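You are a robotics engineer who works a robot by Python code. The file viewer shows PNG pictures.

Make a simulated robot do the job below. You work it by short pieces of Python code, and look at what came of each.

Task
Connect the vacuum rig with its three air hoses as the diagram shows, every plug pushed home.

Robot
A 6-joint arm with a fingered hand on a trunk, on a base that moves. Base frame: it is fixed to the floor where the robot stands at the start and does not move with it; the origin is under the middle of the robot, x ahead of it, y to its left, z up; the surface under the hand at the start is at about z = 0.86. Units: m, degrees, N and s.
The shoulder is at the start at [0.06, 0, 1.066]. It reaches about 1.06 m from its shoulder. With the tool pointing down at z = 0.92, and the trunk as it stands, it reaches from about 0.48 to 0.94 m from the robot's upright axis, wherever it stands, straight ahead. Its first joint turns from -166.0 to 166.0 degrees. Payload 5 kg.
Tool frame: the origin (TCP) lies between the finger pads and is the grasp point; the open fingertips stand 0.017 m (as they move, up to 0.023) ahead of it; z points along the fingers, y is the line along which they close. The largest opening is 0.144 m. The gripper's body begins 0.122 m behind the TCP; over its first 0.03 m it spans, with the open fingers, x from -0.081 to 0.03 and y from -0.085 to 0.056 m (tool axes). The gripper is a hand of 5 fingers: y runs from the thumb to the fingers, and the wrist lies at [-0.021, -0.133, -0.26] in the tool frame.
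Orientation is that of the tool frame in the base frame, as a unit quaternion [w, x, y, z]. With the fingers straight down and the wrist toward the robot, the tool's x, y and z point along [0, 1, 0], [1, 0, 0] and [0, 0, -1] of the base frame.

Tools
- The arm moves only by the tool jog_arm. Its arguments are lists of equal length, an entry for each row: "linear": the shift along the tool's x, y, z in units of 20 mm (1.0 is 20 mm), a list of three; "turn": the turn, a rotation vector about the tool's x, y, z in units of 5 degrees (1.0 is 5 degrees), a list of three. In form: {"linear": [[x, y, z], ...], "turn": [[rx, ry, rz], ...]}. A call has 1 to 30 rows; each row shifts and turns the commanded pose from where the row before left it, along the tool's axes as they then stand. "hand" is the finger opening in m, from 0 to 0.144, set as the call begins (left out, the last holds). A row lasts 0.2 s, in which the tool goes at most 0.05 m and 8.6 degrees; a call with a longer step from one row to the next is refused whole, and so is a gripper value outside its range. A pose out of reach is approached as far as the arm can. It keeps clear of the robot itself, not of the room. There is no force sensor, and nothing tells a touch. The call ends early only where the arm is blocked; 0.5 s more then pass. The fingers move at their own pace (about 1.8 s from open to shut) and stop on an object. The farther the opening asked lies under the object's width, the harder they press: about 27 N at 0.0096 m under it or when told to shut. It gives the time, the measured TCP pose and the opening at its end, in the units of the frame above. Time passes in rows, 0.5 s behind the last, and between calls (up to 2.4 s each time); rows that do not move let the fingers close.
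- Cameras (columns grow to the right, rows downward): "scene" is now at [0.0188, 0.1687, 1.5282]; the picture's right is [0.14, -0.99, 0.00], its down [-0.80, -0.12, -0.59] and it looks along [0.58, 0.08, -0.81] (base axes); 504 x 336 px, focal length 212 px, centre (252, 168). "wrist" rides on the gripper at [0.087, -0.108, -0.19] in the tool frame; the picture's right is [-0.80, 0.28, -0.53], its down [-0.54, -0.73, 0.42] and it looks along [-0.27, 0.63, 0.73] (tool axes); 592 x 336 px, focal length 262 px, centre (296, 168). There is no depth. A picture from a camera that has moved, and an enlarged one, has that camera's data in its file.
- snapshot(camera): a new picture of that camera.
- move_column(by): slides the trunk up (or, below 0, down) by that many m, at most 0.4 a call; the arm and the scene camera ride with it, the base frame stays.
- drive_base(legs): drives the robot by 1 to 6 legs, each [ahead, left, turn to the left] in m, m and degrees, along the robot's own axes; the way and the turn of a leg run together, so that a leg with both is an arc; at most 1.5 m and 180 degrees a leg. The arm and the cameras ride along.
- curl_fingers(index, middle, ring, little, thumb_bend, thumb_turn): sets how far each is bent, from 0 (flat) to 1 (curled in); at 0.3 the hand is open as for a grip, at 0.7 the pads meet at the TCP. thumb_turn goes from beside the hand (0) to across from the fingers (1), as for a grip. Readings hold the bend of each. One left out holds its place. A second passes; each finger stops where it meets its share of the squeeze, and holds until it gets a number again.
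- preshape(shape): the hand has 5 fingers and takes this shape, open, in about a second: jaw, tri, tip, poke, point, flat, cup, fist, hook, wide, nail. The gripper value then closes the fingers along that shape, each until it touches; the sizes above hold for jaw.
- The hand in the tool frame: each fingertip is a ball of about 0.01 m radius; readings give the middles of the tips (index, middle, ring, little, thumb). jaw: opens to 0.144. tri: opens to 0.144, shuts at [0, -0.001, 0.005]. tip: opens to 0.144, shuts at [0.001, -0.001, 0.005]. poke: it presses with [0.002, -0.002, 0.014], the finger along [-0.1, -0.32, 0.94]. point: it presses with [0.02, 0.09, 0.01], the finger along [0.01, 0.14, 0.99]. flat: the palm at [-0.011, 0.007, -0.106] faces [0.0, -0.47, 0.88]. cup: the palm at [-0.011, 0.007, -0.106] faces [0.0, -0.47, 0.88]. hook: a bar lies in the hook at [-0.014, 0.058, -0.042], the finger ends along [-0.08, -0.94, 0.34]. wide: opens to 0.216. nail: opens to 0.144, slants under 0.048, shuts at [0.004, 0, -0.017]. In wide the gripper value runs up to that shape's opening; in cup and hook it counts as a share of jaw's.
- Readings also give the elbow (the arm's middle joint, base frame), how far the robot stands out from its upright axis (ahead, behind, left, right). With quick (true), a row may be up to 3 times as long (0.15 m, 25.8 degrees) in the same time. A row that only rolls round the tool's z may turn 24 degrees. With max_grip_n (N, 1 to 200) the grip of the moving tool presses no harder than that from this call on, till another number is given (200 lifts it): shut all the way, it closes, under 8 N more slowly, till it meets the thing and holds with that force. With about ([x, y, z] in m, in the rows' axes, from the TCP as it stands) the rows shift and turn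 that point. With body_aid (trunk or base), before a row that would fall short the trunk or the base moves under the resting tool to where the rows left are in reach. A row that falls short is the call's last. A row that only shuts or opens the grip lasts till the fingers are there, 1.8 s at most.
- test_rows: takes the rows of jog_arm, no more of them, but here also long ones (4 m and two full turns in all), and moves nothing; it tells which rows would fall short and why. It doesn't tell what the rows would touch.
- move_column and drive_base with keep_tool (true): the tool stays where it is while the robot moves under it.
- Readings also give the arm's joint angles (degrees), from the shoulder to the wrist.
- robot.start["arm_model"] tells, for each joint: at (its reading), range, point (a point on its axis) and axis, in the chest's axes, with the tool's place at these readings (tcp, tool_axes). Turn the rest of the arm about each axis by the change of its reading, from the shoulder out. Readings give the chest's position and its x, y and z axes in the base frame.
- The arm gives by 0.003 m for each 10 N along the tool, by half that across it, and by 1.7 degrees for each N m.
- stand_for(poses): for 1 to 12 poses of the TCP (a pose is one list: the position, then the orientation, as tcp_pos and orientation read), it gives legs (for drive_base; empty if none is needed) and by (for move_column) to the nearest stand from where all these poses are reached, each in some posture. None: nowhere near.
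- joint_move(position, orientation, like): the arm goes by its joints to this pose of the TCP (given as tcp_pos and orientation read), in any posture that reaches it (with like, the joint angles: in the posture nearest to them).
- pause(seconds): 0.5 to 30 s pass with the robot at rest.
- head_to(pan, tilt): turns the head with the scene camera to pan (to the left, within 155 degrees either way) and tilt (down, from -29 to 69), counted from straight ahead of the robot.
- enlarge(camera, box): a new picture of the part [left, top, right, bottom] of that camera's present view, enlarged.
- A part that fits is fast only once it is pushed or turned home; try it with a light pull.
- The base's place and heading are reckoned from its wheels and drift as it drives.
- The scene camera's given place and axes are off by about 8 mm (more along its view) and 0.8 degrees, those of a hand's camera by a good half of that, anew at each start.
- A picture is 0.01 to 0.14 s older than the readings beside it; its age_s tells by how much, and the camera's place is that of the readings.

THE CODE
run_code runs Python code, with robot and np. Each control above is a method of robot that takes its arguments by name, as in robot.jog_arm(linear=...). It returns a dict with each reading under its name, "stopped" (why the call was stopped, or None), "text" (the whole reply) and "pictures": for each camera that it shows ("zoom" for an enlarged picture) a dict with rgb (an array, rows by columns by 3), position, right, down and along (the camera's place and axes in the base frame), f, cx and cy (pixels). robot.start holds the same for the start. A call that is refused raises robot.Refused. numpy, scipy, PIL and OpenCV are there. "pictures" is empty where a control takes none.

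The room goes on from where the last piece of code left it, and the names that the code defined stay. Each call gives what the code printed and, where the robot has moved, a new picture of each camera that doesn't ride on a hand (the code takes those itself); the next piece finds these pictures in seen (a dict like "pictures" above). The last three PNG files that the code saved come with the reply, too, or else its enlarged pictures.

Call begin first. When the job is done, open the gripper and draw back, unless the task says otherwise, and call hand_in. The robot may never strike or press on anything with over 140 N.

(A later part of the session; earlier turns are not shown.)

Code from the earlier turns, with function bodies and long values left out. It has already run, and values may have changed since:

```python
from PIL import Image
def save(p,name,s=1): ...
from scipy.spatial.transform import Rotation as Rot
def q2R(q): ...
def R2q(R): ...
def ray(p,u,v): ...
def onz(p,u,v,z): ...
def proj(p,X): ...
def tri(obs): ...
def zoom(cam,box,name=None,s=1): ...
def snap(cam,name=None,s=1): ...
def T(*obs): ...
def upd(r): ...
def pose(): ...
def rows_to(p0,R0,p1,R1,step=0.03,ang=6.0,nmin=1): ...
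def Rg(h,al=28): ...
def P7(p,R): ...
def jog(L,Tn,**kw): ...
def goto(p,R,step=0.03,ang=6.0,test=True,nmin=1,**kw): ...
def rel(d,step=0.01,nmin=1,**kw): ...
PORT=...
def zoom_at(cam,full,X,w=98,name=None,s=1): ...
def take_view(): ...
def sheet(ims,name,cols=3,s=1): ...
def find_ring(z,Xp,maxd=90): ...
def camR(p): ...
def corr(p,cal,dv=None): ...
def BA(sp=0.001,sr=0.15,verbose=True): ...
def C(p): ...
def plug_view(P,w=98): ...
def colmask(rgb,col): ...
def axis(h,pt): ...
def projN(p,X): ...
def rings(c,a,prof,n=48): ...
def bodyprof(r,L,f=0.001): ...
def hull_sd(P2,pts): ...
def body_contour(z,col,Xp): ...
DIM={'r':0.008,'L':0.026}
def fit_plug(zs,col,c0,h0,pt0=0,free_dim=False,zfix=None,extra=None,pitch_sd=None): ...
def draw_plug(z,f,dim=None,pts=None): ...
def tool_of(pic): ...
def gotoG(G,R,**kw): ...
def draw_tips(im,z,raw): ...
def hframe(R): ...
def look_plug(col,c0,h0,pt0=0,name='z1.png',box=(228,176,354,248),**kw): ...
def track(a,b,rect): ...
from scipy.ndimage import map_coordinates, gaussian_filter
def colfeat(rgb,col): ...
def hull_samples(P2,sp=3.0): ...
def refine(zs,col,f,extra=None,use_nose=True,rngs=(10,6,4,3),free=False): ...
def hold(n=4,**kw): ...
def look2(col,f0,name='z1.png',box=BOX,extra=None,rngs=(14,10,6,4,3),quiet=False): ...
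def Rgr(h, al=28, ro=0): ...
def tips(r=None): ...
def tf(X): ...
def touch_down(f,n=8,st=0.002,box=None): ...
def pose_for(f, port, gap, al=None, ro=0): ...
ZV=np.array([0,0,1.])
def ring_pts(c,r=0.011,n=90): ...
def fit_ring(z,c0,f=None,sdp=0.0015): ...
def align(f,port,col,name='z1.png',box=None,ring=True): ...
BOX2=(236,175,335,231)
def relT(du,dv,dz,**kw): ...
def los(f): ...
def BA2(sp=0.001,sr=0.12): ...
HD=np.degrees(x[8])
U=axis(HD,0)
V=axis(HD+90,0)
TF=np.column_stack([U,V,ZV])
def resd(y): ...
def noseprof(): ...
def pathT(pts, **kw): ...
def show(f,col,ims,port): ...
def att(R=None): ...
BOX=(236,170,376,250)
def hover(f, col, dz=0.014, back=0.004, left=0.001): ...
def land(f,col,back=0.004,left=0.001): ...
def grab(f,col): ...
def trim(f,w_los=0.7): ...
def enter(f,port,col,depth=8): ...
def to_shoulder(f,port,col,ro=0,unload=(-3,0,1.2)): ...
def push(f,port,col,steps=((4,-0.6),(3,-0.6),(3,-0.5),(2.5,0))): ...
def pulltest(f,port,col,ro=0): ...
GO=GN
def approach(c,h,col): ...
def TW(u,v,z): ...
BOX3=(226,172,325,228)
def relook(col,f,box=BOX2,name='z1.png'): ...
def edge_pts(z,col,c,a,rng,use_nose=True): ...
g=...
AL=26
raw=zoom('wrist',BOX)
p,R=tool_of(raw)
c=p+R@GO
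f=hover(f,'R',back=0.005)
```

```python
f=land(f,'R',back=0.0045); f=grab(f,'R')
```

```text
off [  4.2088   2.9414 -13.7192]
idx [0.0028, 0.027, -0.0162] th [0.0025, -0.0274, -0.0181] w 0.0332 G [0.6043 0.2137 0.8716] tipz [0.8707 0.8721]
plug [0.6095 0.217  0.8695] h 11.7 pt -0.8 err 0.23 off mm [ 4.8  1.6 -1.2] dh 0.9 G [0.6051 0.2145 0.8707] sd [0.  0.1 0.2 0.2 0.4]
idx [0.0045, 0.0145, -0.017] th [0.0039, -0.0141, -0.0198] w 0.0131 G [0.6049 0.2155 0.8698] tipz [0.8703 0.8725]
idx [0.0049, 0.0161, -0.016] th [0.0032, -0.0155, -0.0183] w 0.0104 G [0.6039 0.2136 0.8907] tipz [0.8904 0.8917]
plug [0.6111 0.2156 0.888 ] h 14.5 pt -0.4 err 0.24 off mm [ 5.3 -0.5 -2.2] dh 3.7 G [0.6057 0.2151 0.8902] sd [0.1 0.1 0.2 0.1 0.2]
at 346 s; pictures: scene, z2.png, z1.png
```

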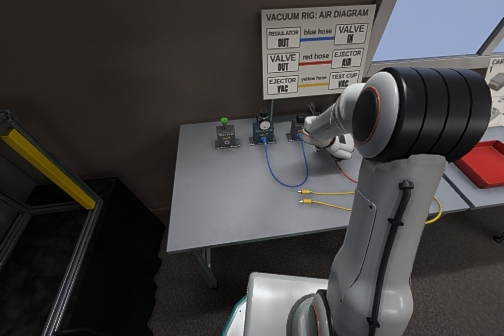

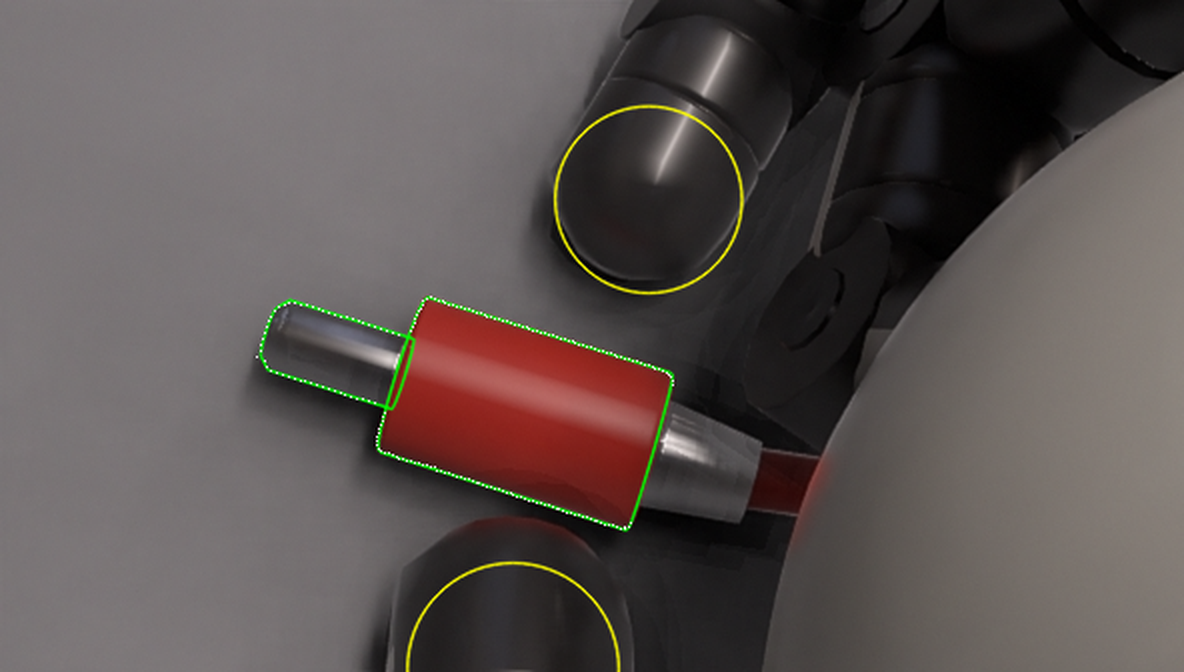

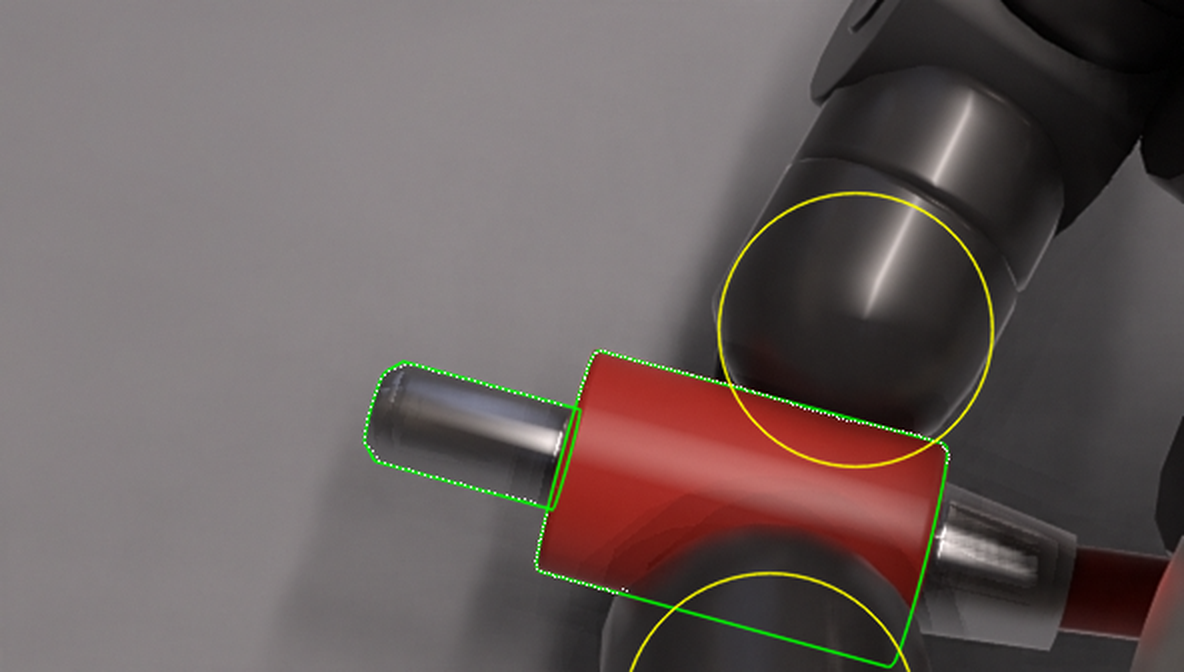

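```python
p,R=pose_for(f,'vout',0.035,ro=20); r=goto(p-V*0.02+ZV*0.005,R,step=0.008,ang=3)
p,R=pose_for(f,'vout',0.02,ro=20); r=goto(p,R,step=0.006,ang=3); tips()
f=look2('R',f,box=BOX2,name=None,rngs=(20,14,10,6,4,3))
snap('wrist','w.png',2); f=align(f,'vout','R',box=BOX3,name='z2.png'); los(f); zoom('scene',[280,105,364,161],'z3.png',2);
```

```text
idx [0.0044, 0.015, -0.0159] th [0.004, -0.015, -0.0184] w 0.0101 G [0.6308 0.2616 0.8989] tipz [0.8932 0.9055]
plug [0.6372 0.2633 0.8963] h 12.3 pt -0.5 err 0.27 off mm [ 5.5  0.3 -3.7] dh 1.9 G [0.6318 0.262  0.9   ] sd [0.  0.  0.3 0.1 0.3]
plug [0.6372 0.2633 0.8963] h 12.3 pt -0.5 err 0.28 off mm [ 5.5  0.3 -3.7] dh 1.9 G [0.6318 0.262  0.9   ] sd [0.  0.  0.3 0.1 0.3]
tip-port by arm (u,v,z) mm [-18.5  -0.7   0. ]
tip-ring by picture mm [-18.3  -0.1  -2.1] ring-port [-0.2 -0.6  2.2] score 15.0 sd [0.1 0.1 0.4]
perp: pic 0.2 arm -0.7 | along LOS: pic -2.1 arm -0.1
at 350 s; pictures: scene, w.png, z2.png, z3.png
```

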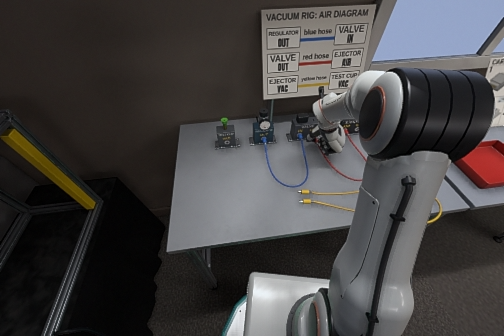

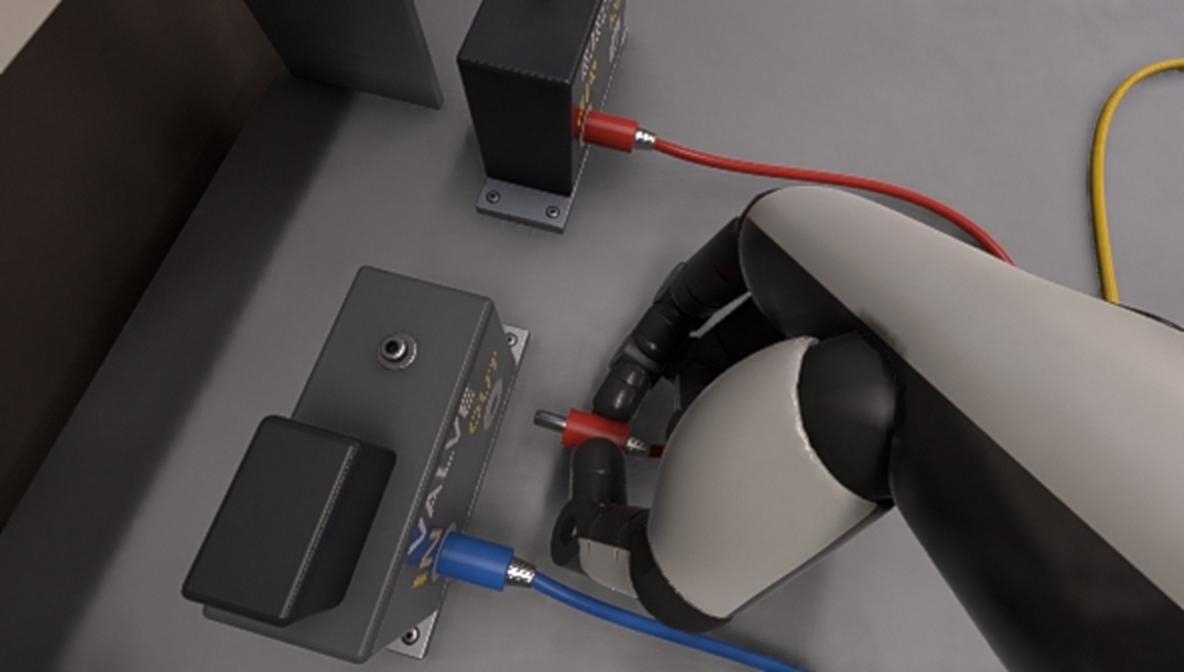

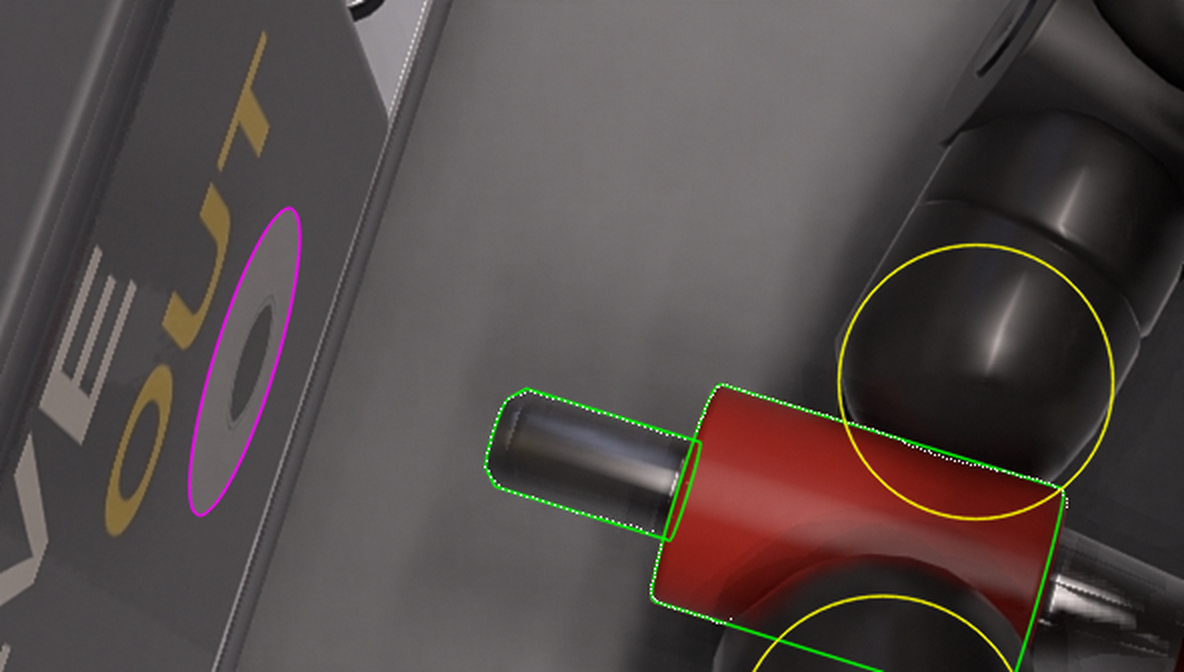

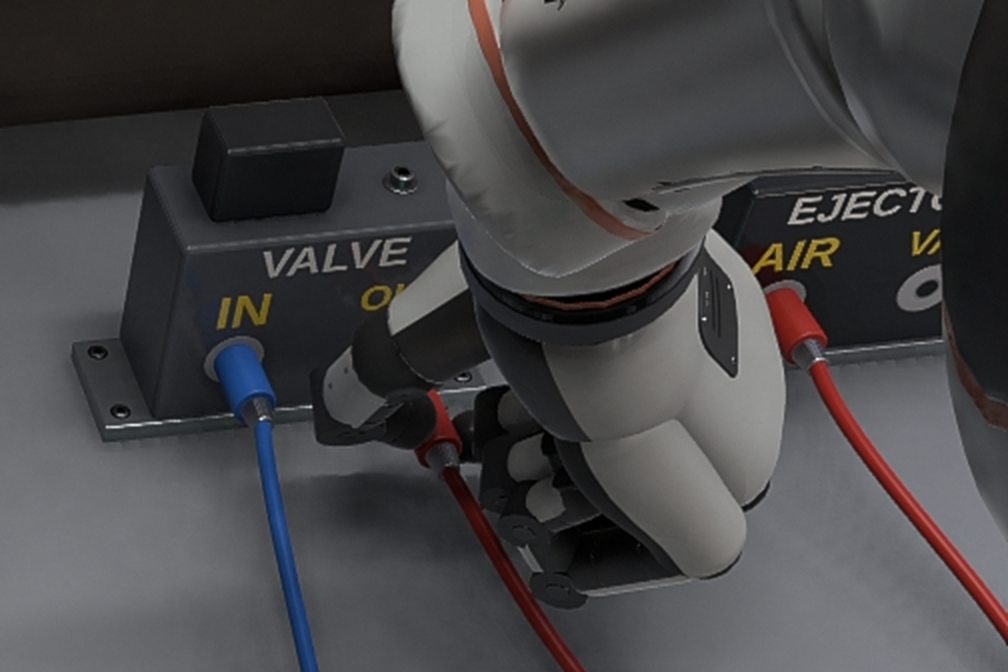

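```python
def straighten(f):
    a=axis(f['h'],f['pt']); rv=np.cross(a,U); Q=Rot.from_rotvec(rv).as_matrix(); p1=f['tip']+Q@(f['p']-f['tip'])
    L,Tn=rows_to(f['p'],f['R'],p1,Q@f['R'],0.003,1.5,3); jog(L,Tn)
straighten(f); f=align(f,'vout','R',box=BOX3,name=None)
f=enter(f,'vout','R')
```

```text
plug [0.6375 0.2621 0.8952] h 14.0 pt -0.1 err 0.25 off mm [ 5.5  0.3 -3.5] dh 1.7 G [0.6322 0.2606 0.8987] sd [0.  0.  0.3 0.1 0.3]
tip-port by arm (u,v,z) mm [-18.5  -1.1  -0.9]
tip-ring by picture mm [-18.7   0.1  -1.3] ring-port [ 0.2 -1.3  0.4] score 15.0 sd [0.1 0.1 0.4]
perp: pic 0.3 arm -1.0 | along LOS: pic -1.3 arm -1.0
plug [0.6471 0.2639 0.8944] h 14.0 pt -0.3 err 0.30 off mm [ 5.5  0.3 -3.5] dh 1.7 G [0.6418 0.2625 0.8979] sd [0.  0.  0.3 0.1 0.3]
tip-port by arm (u,v,z) mm [-8.7 -1.7 -1.7]
tip-ring by picture mm [-9.2 -0.1 -0.6] ring-port [ 0.5 -1.6 -1.1] score 15.0 sd [0.1 0.1 0.5]
perp: pic 0.0 arm -1.4 | along LOS: pic -0.7 arm -1.9
plug [0.6524 0.2664 0.8966] h 14.0 pt -0.1 err 0.26 off mm [ 5.5  0.3 -3.7] dh 1.8 G [0.647  0.265  0.9003] sd [0.  0.  0.3 0.1 0.3]
tip-port by arm (u,v,z) mm [-3.  -0.5  0.6]
tip-ring by picture mm [-3.5  0.8 -0.3] ring-port [ 0.4 -1.3  0.8] score 15.0 sd [0.1 0.1 0.6]
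perp: pic 0.8 arm -0.6 | along LOS: pic -0.2 arm 0.5
idx [0.0044, 0.015, -0.0159] th [0.004, -0.015, -0.0184] w 0.0102 G [0.652  0.2665 0.9022] tipz [0.8965 0.9088]
plug [0.6585 0.267  0.8974] h 13.9 pt -3.3 err 0.37 off mm [ 5.2  0.3 -3.5] dh 1.7 G [0.6535 0.2656 0.9009] sd [0.  0.  0.3 0.1 0.4]
tip-port by arm (u,v,z) mm [ 3.1 -1.5 -0.2]
depth approx 2.6
at 354 s; pictures: scene, z1.png, z2.png
```

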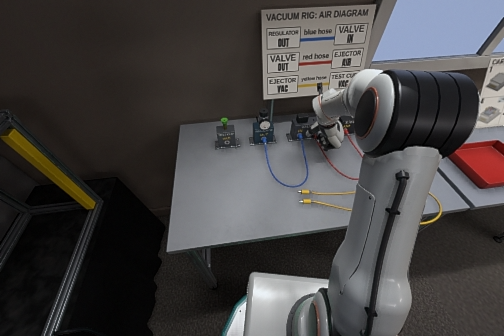

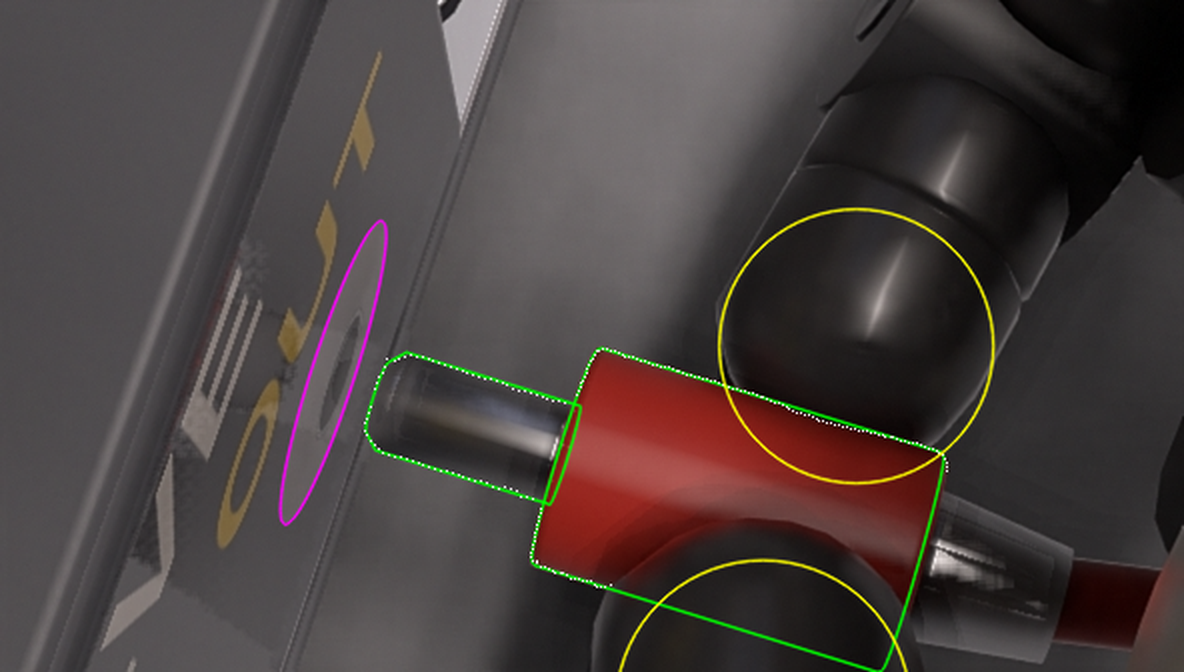

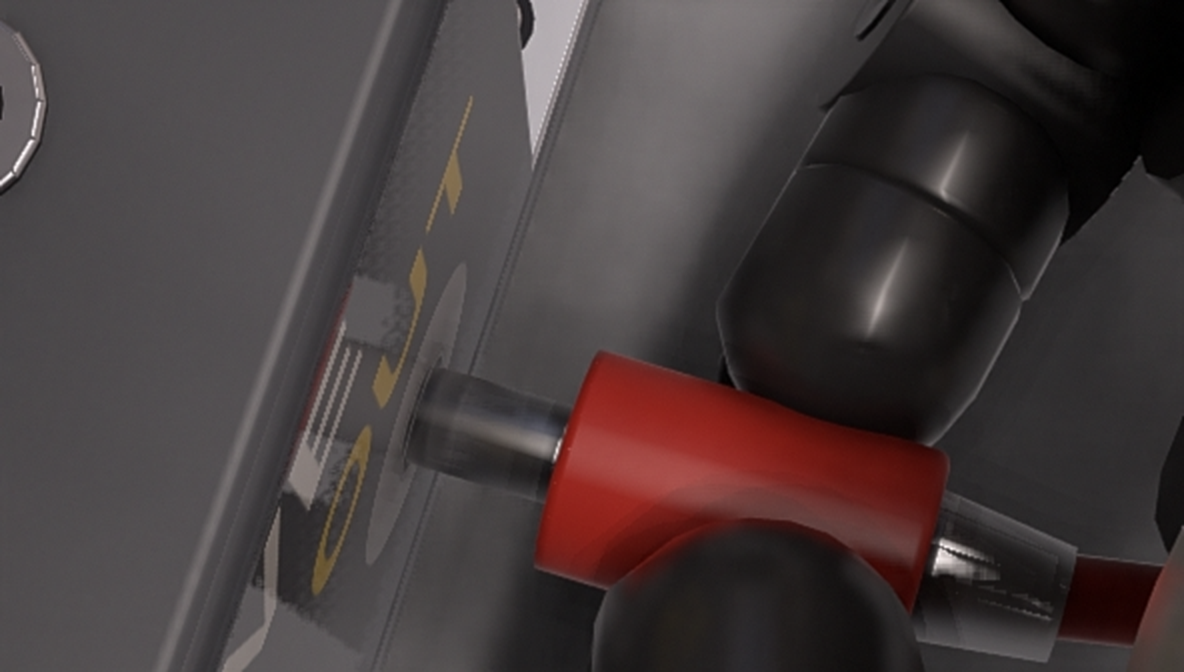

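```python
ims=[]
for du,dz in ((5,-1.3),(3,-0.8),(2.5,-0.6)):
    r=relT(du,-0.2*dz*-1,dz,step=0.0018); tips(); f=show(f,'R',ims,'vout')
sheet(ims,'s.png',2,1.3)
```

```text
idx [0.0044, 0.015, -0.0159] th [0.0034, -0.0145, -0.0182] w 0.0101 G [0.6566 0.2652 0.8994] tipz [0.8937 0.9054]
plug [0.6624 0.2684 0.8962] h 16.1 pt -0.6 err 0.31 off mm [ 4.8  0.2 -2.9] dh 3.8 G [0.6577 0.2672 0.899 ] sd [0.  0.  0.3 0.1 0.4]
   body front [-6.7 -1.   0.2]
idx [0.0047, 0.0148, -0.0168] th [0.0028, -0.0153, -0.0187] w 0.0101 G [0.658  0.2668 0.8989] tipz [0.8941 0.9054]
plug [0.664  0.2686 0.8952] h 15.2 pt 1.4 err 0.25 off mm [ 4.2  0.1 -2.7] dh 3.0 G [0.6599 0.2676 0.8979] sd [0.  0.  0.2 0.1 0.4]
   body front [-5.1 -1.2 -0.8]
idx [0.0047, 0.0148, -0.0168] th [0.002, -0.0148, -0.0182] w 0.0104 G [0.6591 0.2672 0.8998] tipz [0.895  0.9053]
plug [0.6655 0.2671 0.8954] h 15.8 pt 1.2 err 0.26 off mm [ 3.8  0.1 -3.2] dh 3.5 G [0.6618 0.2663 0.8986] sd [0.  0.  0.2 0.1 0.3]
   body front [-4.  -3.  -0.6]
at 356 s; pictures: scene, s.png
```

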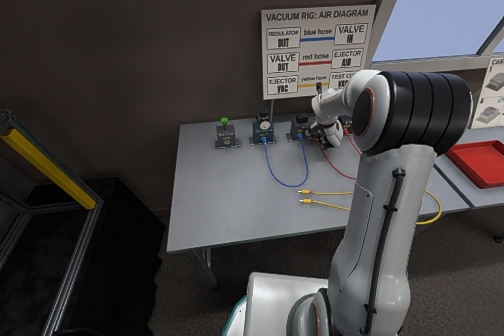

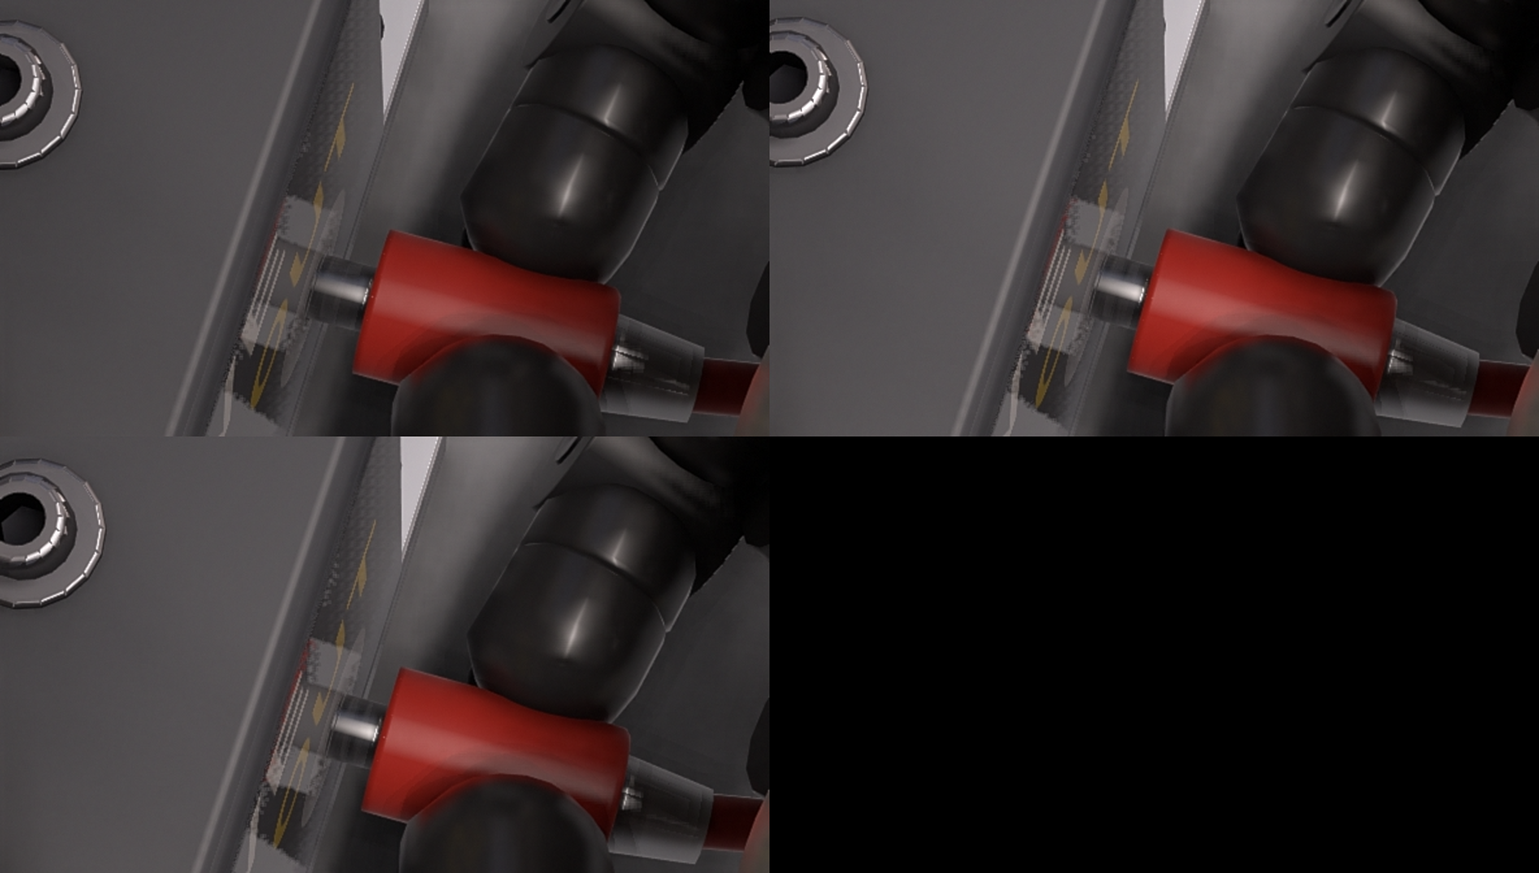

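```python
f=to_shoulder(f,'vout','R',ro=20,unload=(-4,0.4,1.3)); snap('wrist','w.png',2);
```

```text
plug [0.6648 0.2674 0.8962] h 15.0 pt 1.3 err 0.23 off mm [ 3.4  0.5 -2.3] dh 2.7 G [0.6616 0.2662 0.8985] sd [0.  0.  0.1 0.1 0.3]
   body front [-4.6 -2.6  0.2]
plug [0.6635 0.2693 0.8946] h 14.9 pt -0.6 err 0.21 off mm [19.5  2.1 -2.4] dh 1.4 G [0.645  0.2628 0.8969] sd [0.  0.  0.1 0.  0.3]
   body front [-5.4 -0.4 -1.4]
residual [-0.4594  0.1714 -2.1561]
plug [0.6634 0.2691 0.8953] h 15.0 pt -0.3 err 0.22 off mm [19.6  1.6 -0.6] dh 1.5 G [0.6447 0.2629 0.8958] sd [0.  0.  0.1 0.  0.2]
   body front [-5.6 -0.6 -0.7]
idx [0.005, 0.0101, -0.0162] th [0.0034, -0.0152, -0.0176] w 0.0045 G [0.6441 0.2622 0.895 ] tipz [0.8915 0.9007]
plug [0.6642 0.2687 0.8959] h 15.2 pt 1.9 err 0.22 off mm [20.5  1.6  0.5] dh 1.8 G [0.6447 0.2624 0.8954] sd [0.  0.  0.2 0.1 0.3]
   body front [-4.9 -1.2 -0.1]
at 364 s; pictures: scene, s.png, w.png
```

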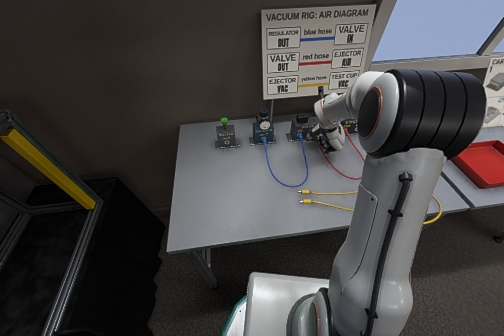

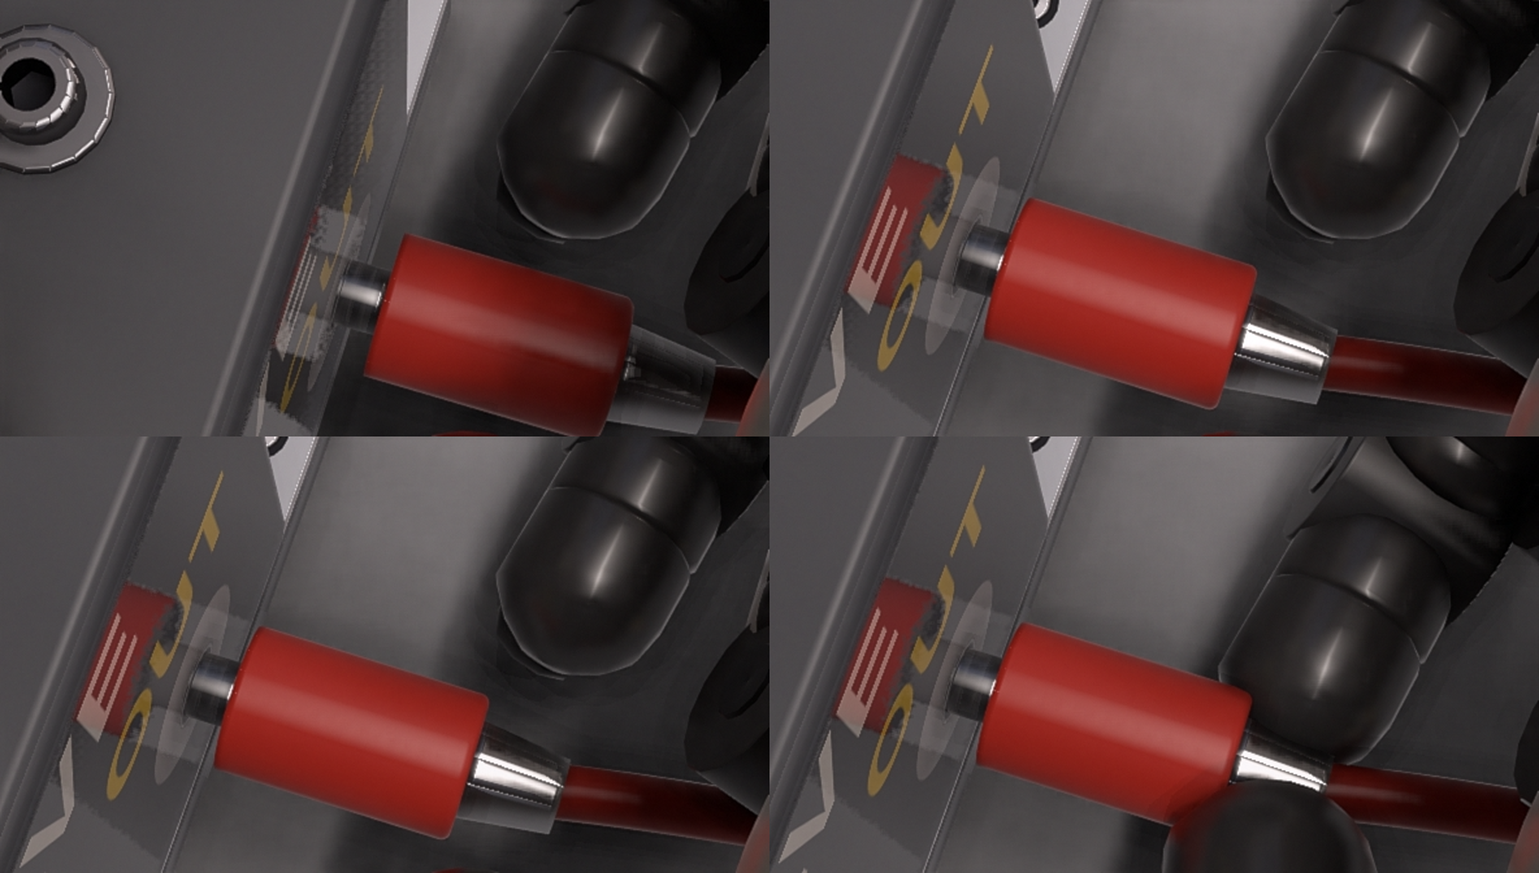

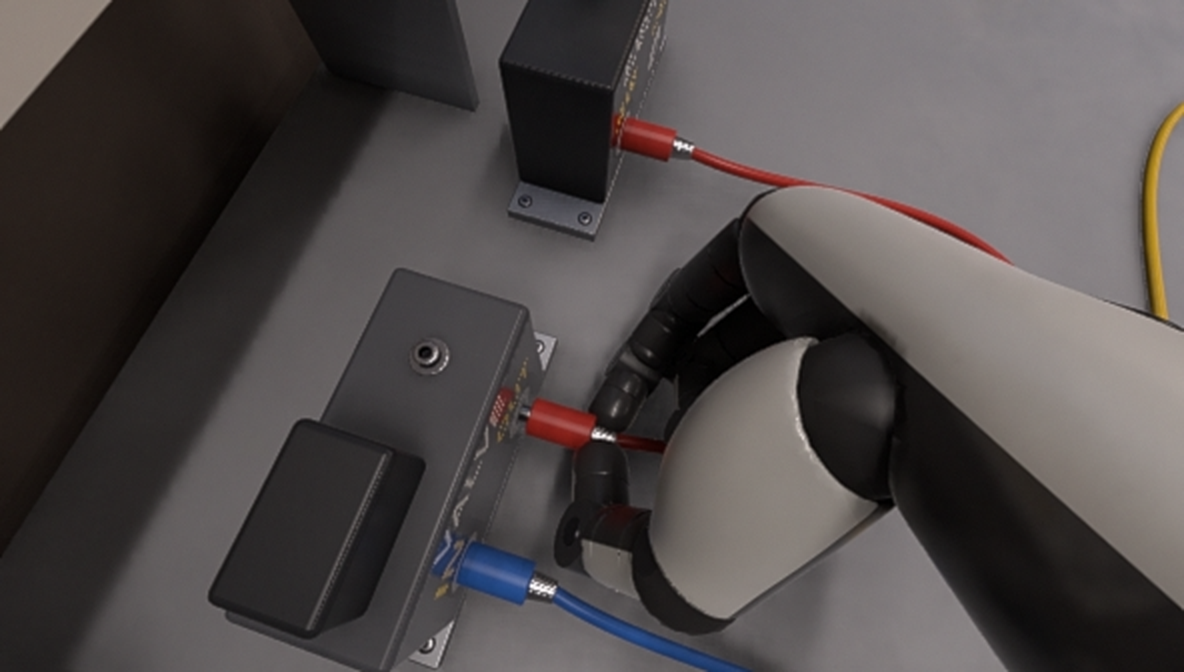

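```python
f=push(f,'vout','R',steps=((5,-0.4),(3,-0.5),(3,-0.4),(2.5,0)))
```

```text
plug [0.6654 0.2691 0.8946] h 16.2 pt 2.9 err 0.21 off mm [20.1  1.7  1.5] dh 2.6 G [0.6463 0.2627 0.8931] sd [0.  0.  0.2 0.1 0.3]
   body front [-3.6 -1.1 -1.4]
plug [0.6666 0.2677 0.8944] h 17.1 pt 12.6 err 0.25 off mm [19.6  1.6  0.7] dh 3.6 G [0.6479 0.2616 0.8937] sd [0.  0.  0.1 0.1 0.4]
   body front [-2.8 -2.7 -1.6]
plug [0.6669 0.2678 0.8952] h 16.7 pt 7.8 err 0.23 off mm [19.5  1.9  1.8] dh 3.3 G [0.6484 0.2614 0.8934] sd [0.  0.  0.2 0.1 0.3]
   body front [-2.5 -2.7 -0.8]
plug [0.665  0.2682 0.8939] h 17.5 pt 9.9 err 0.23 off mm [18.8  2.2  1.6] dh 4.4 G [0.6472 0.2618 0.8924] sd [0.  0.  0.1 0.1 0.2]
   body front [-4.2 -1.9 -2.1]
idx [0.0049, 0.0097, -0.017] th [0.0017, -0.014, -0.0176] w 0.0035 G [0.6448 0.2607 0.8931] tipz [0.8904 0.8978]
at 368 s; pictures: scene, s.png
```

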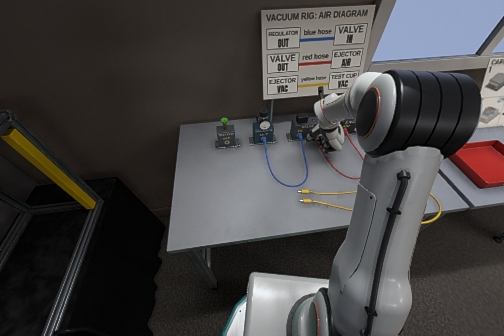

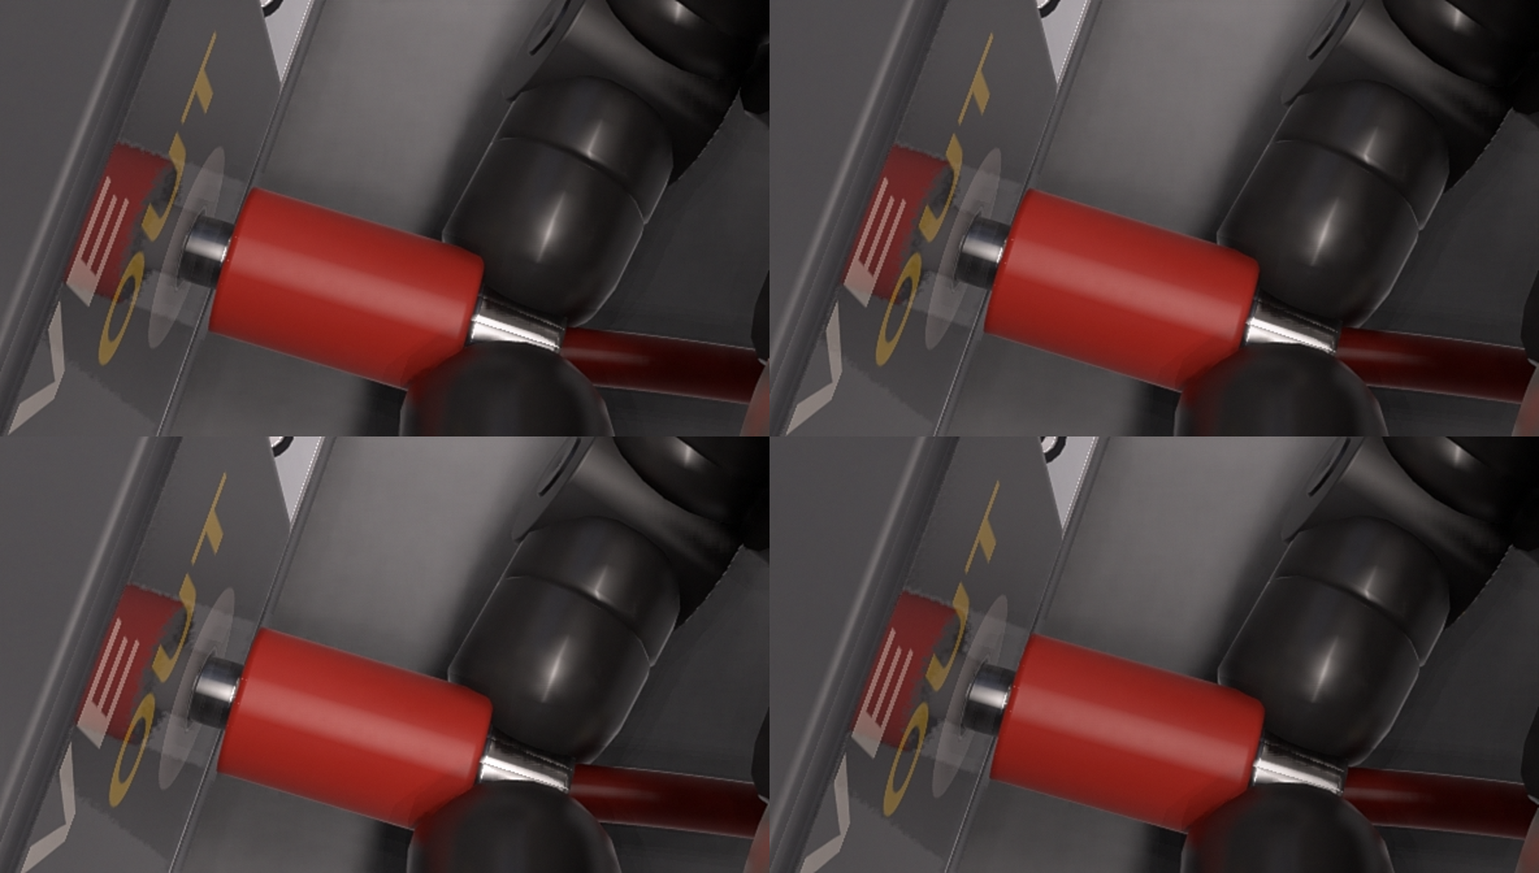

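```python
ims=[]
relT(-11,0.5,2.5,step=0.003); tips(); f=show(dict(c=f['c'],h=HD,pt=0),'R',ims,'vout')
relT(-1,0.7,1.5); tips(); f=show(dict(c=f['c'],h=HD,pt=0),'R',ims,'vout'); sheet(ims,'s.png',2,1.3)
Image.fromarray(f['im']).resize((1184,672),Image.LANCZOS).save('z1.png')
```

```text
idx [0.0047, 0.0099, -0.0158] th [0.0021, -0.0133, -0.0174] w 0.0028 G [0.6464 0.2614 0.8957] tipz [0.8917 0.9   ]
plug [0.6656 0.2686 0.8943] h 16.1 pt 2.0 err 0.21 off mm [19.9  1.7  0.6] dh 2.6 G [0.6466 0.2623 0.8937] sd [0.  0.  0.2 0.1 0.3]
   body front [-3.6 -1.6 -1.7]
idx [0.0047, 0.0099, -0.0158] th [0.0021, -0.0133, -0.0174] w 0.002 G [0.644  0.2633 0.8964] tipz [0.8924 0.9007]
plug [0.6647 0.2681 0.8956] h 14.8 pt -0.0 err 0.22 off mm [20.2  1.3  0.3] dh 1.5 G [0.6454 0.2622 0.8952] sd [0.  0.  0.2 0.1 0.2]
   body front [-4.6 -1.8 -0.4]
at 370 s; pictures: scene, s.png, z1.png
```

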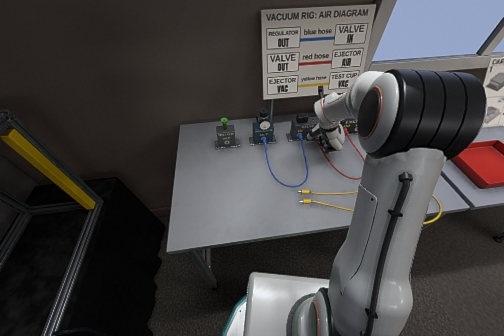

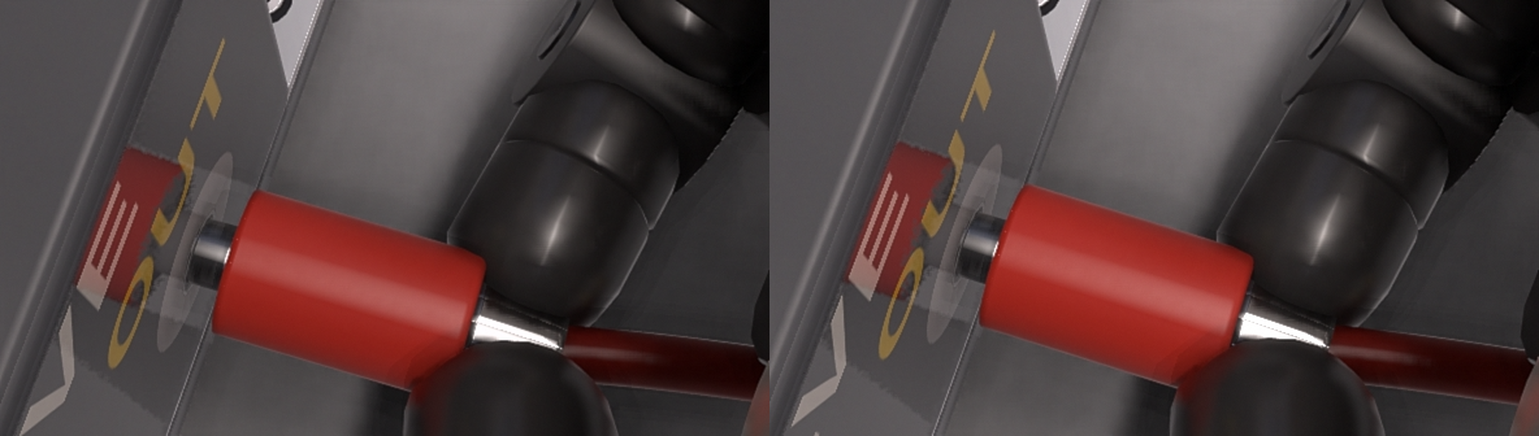

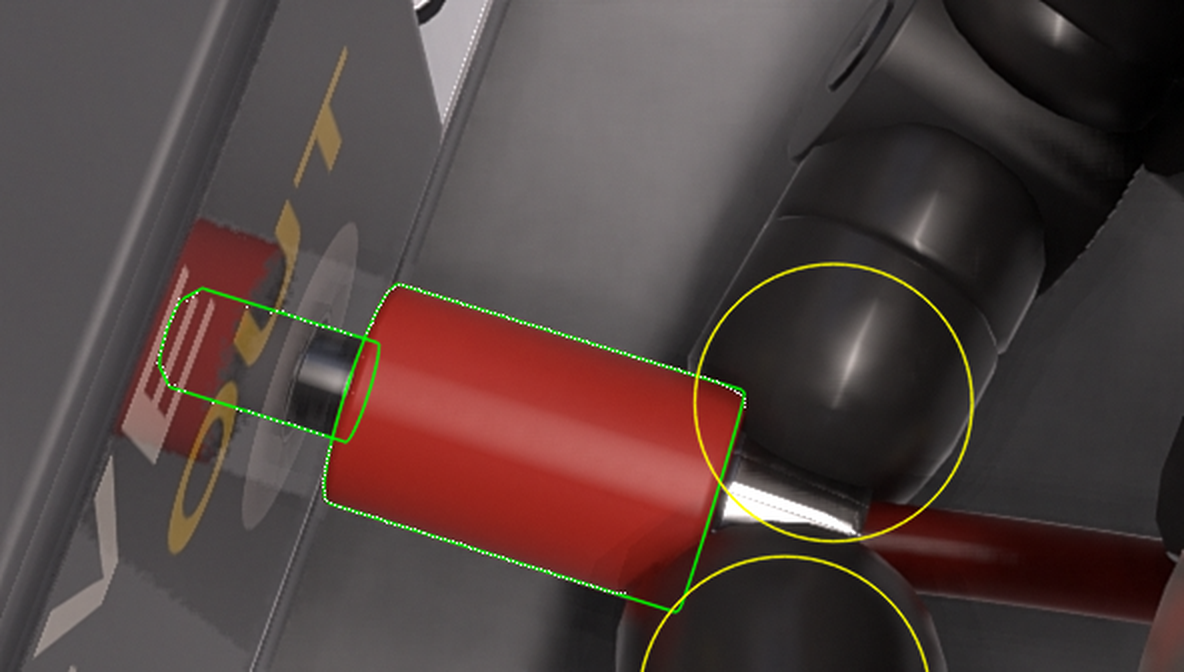

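```python
def show(f,col,ims,port):
    d=list(refine.__defaults__); d[1]=False; old=refine.__defaults__; refine.__defaults__=tuple(d)
    try: f=look2(col,f,box=BOX2,name=None,rngs=(20,14,10,6,4,3))
    finally: refine.__defaults__=old
    print('   body front',np.round(TF.T@(f['c']+U*DIM['L']/2-PORT[port])*1000,1)); ims.append(f['raw']['rgb']); return f
def push2(f,port,col,first=3,n=4,st=2):
    ims=[];tot=0
    for i in range(n):
        dv=np.clip(np.radians(f['h']-HD-0.5)*35*0.6,-1,1); dz=np.clip(np.radians(f['pt']-1)*35*0.5,-1,1)
        du=first if i==0 else st; tot+=du
        relT(du,dv,dz-0.1*du,step=0.0015); f=show(dict(c=f['c'],h=f['h'],pt=f['pt']),col,ims,port)
    tips(); sheet(ims,'s.png',2,1.3); return f
f=show(dict(c=f['c'],h=HD,pt=0),'R',[],'vout')
f=push2(f,'vout','R')
```

```text
plug [0.6647 0.2681 0.8955] h 14.9 pt 0.4 err 0.19 off mm [20.2  1.3  0.3] dh 1.5 G [0.6454 0.2622 0.8952] sd [0.  0.  0.2 0.1 0.5]
   body front [-4.6 -1.8 -0.5]
plug [0.6661 0.2682 0.896 ] h 14.8 pt 0.7 err 0.23 off mm [20.   1.3  0.5] dh 1.4 G [0.6469 0.2623 0.8956] sd [0.  0.  0.2 0.1 0.5]
   body front [-3.2 -2.1  0. ]
plug [0.6662 0.2682 0.8958] h 15.1 pt 2.0 err 0.19 off mm [19.9  1.3  0.4] dh 1.8 G [0.6471 0.2623 0.8953] sd [0.  0.  0.2 0.1 0.5]
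   body front [-3.1 -2.1 -0.2]
plug [0.6686 0.2684 0.8967] h 15.0 pt 0.6 err 0.21 off mm [19.8  1.4  0.6] dh 1.6 G [0.6496 0.2625 0.8961] sd [0.  0.  0.2 0.1 0.5]
   body front [-0.7 -2.5  0.7]
plug [0.6691 0.2686 0.8965] h 15.0 pt 1.7 err 0.20 off mm [19.8  1.4  0.8] dh 1.7 G [0.6502 0.2627 0.8957] sd [0.  0.  0.2 0.1 0.5]
   body front [-0.1 -2.4  0.5]
idx [0.0047, 0.0099, -0.0158] th [0.0021, -0.0133, -0.0174] w 0.0021 G [0.6486 0.2621 0.8949] tipz [0.8909 0.8993]
at 373 s; pictures: scene, s.png
```

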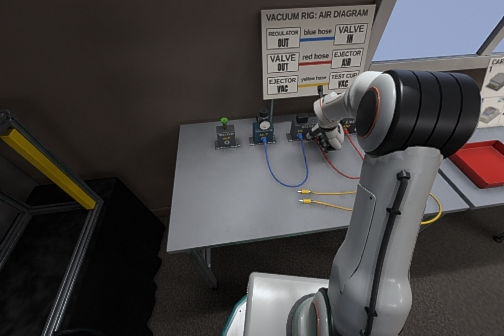

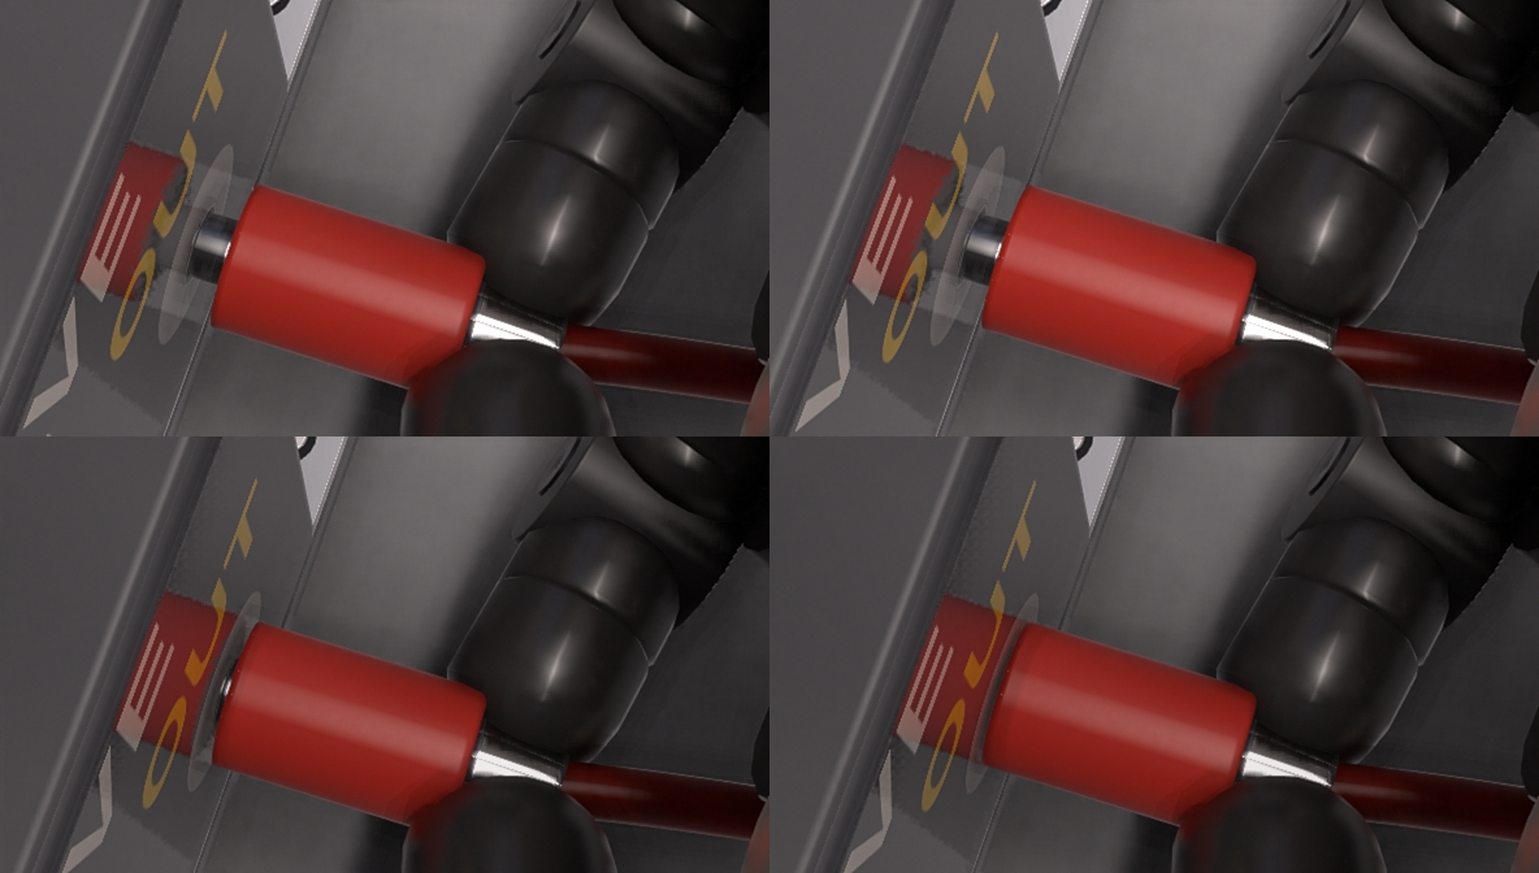

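```python
ims=[]
relT(2,0,0,step=0.0015); f=show(f,'R',ims,'vout')
relT(-7.5,0,0.8,step=0.002); hold(5,hand=0.028); f=show(dict(c=f['c'],h=HD,pt=0),'R',ims,'vout'); sheet(ims,'z1.png',2,1.3)
f=pulltest(f,'vout','R',ro=20)
```

```text
plug [0.6693 0.2692 0.8957] h 15.1 pt 1.2 err 0.19 off mm [19.7  1.4  0.7] dh 1.8 G [0.6505 0.2633 0.895 ] sd [0.  0.  0.2 0.1 0.4]
   body front [ 0.2 -1.9 -0.3]
plug [0.6683 0.2695 0.8973] h 15.2 pt -2.2 err 0.22 off mm [20.  -0.2 -0.4] dh 1.3 G [0.6489 0.265  0.8977] sd [0.  0.  0.1 0.1 0.4]
   body front [-0.7 -1.4  1.3]
plug [0.6683 0.27   0.8959] h 15.1 pt -2.4 err 0.22 off mm [5.7 2.3 1.5] dh 1.3 G [0.6633 0.2664 0.8944] sd [0.  0.  0.2 0.1 0.4]
   body front [-0.6 -0.9 -0.1]
idx [0.0073, 0.0117, -0.0163] th [0.0025, -0.0183, -0.0181] w 0.0093 G [0.6632 0.2655 0.8953] tipz [0.8922 0.9021]
plug [0.6689 0.2695 0.8972] h 15.9 pt -0.2 err 0.28 off mm [6.4 1.5 1.9] dh 2.3 G [0.663  0.2665 0.8953] sd [0.  0.  0.2 0.1 0.5]
   body front [-0.2 -1.5  1.2]
plug [0.6683 0.2693 0.8972] h 16.0 pt -0.5 err 0.27 off mm [7.1 1.5 1.5] dh 2.2 G [0.6617 0.2661 0.8957] sd [0.  0.  0.2 0.1 0.5]
   body front [-0.8 -1.6  1.2]
plug [0.6683 0.2696 0.8972] h 17.0 pt 6.8 err 0.25 off mm [5.5 1.7 1.1] dh 3.1 G [0.6633 0.2666 0.8962] sd [0.  0.  0.2 0.1 0.4]
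   body front [-0.7 -1.3  1.2]
at 385 s; pictures: scene, z1.png, s.png
```

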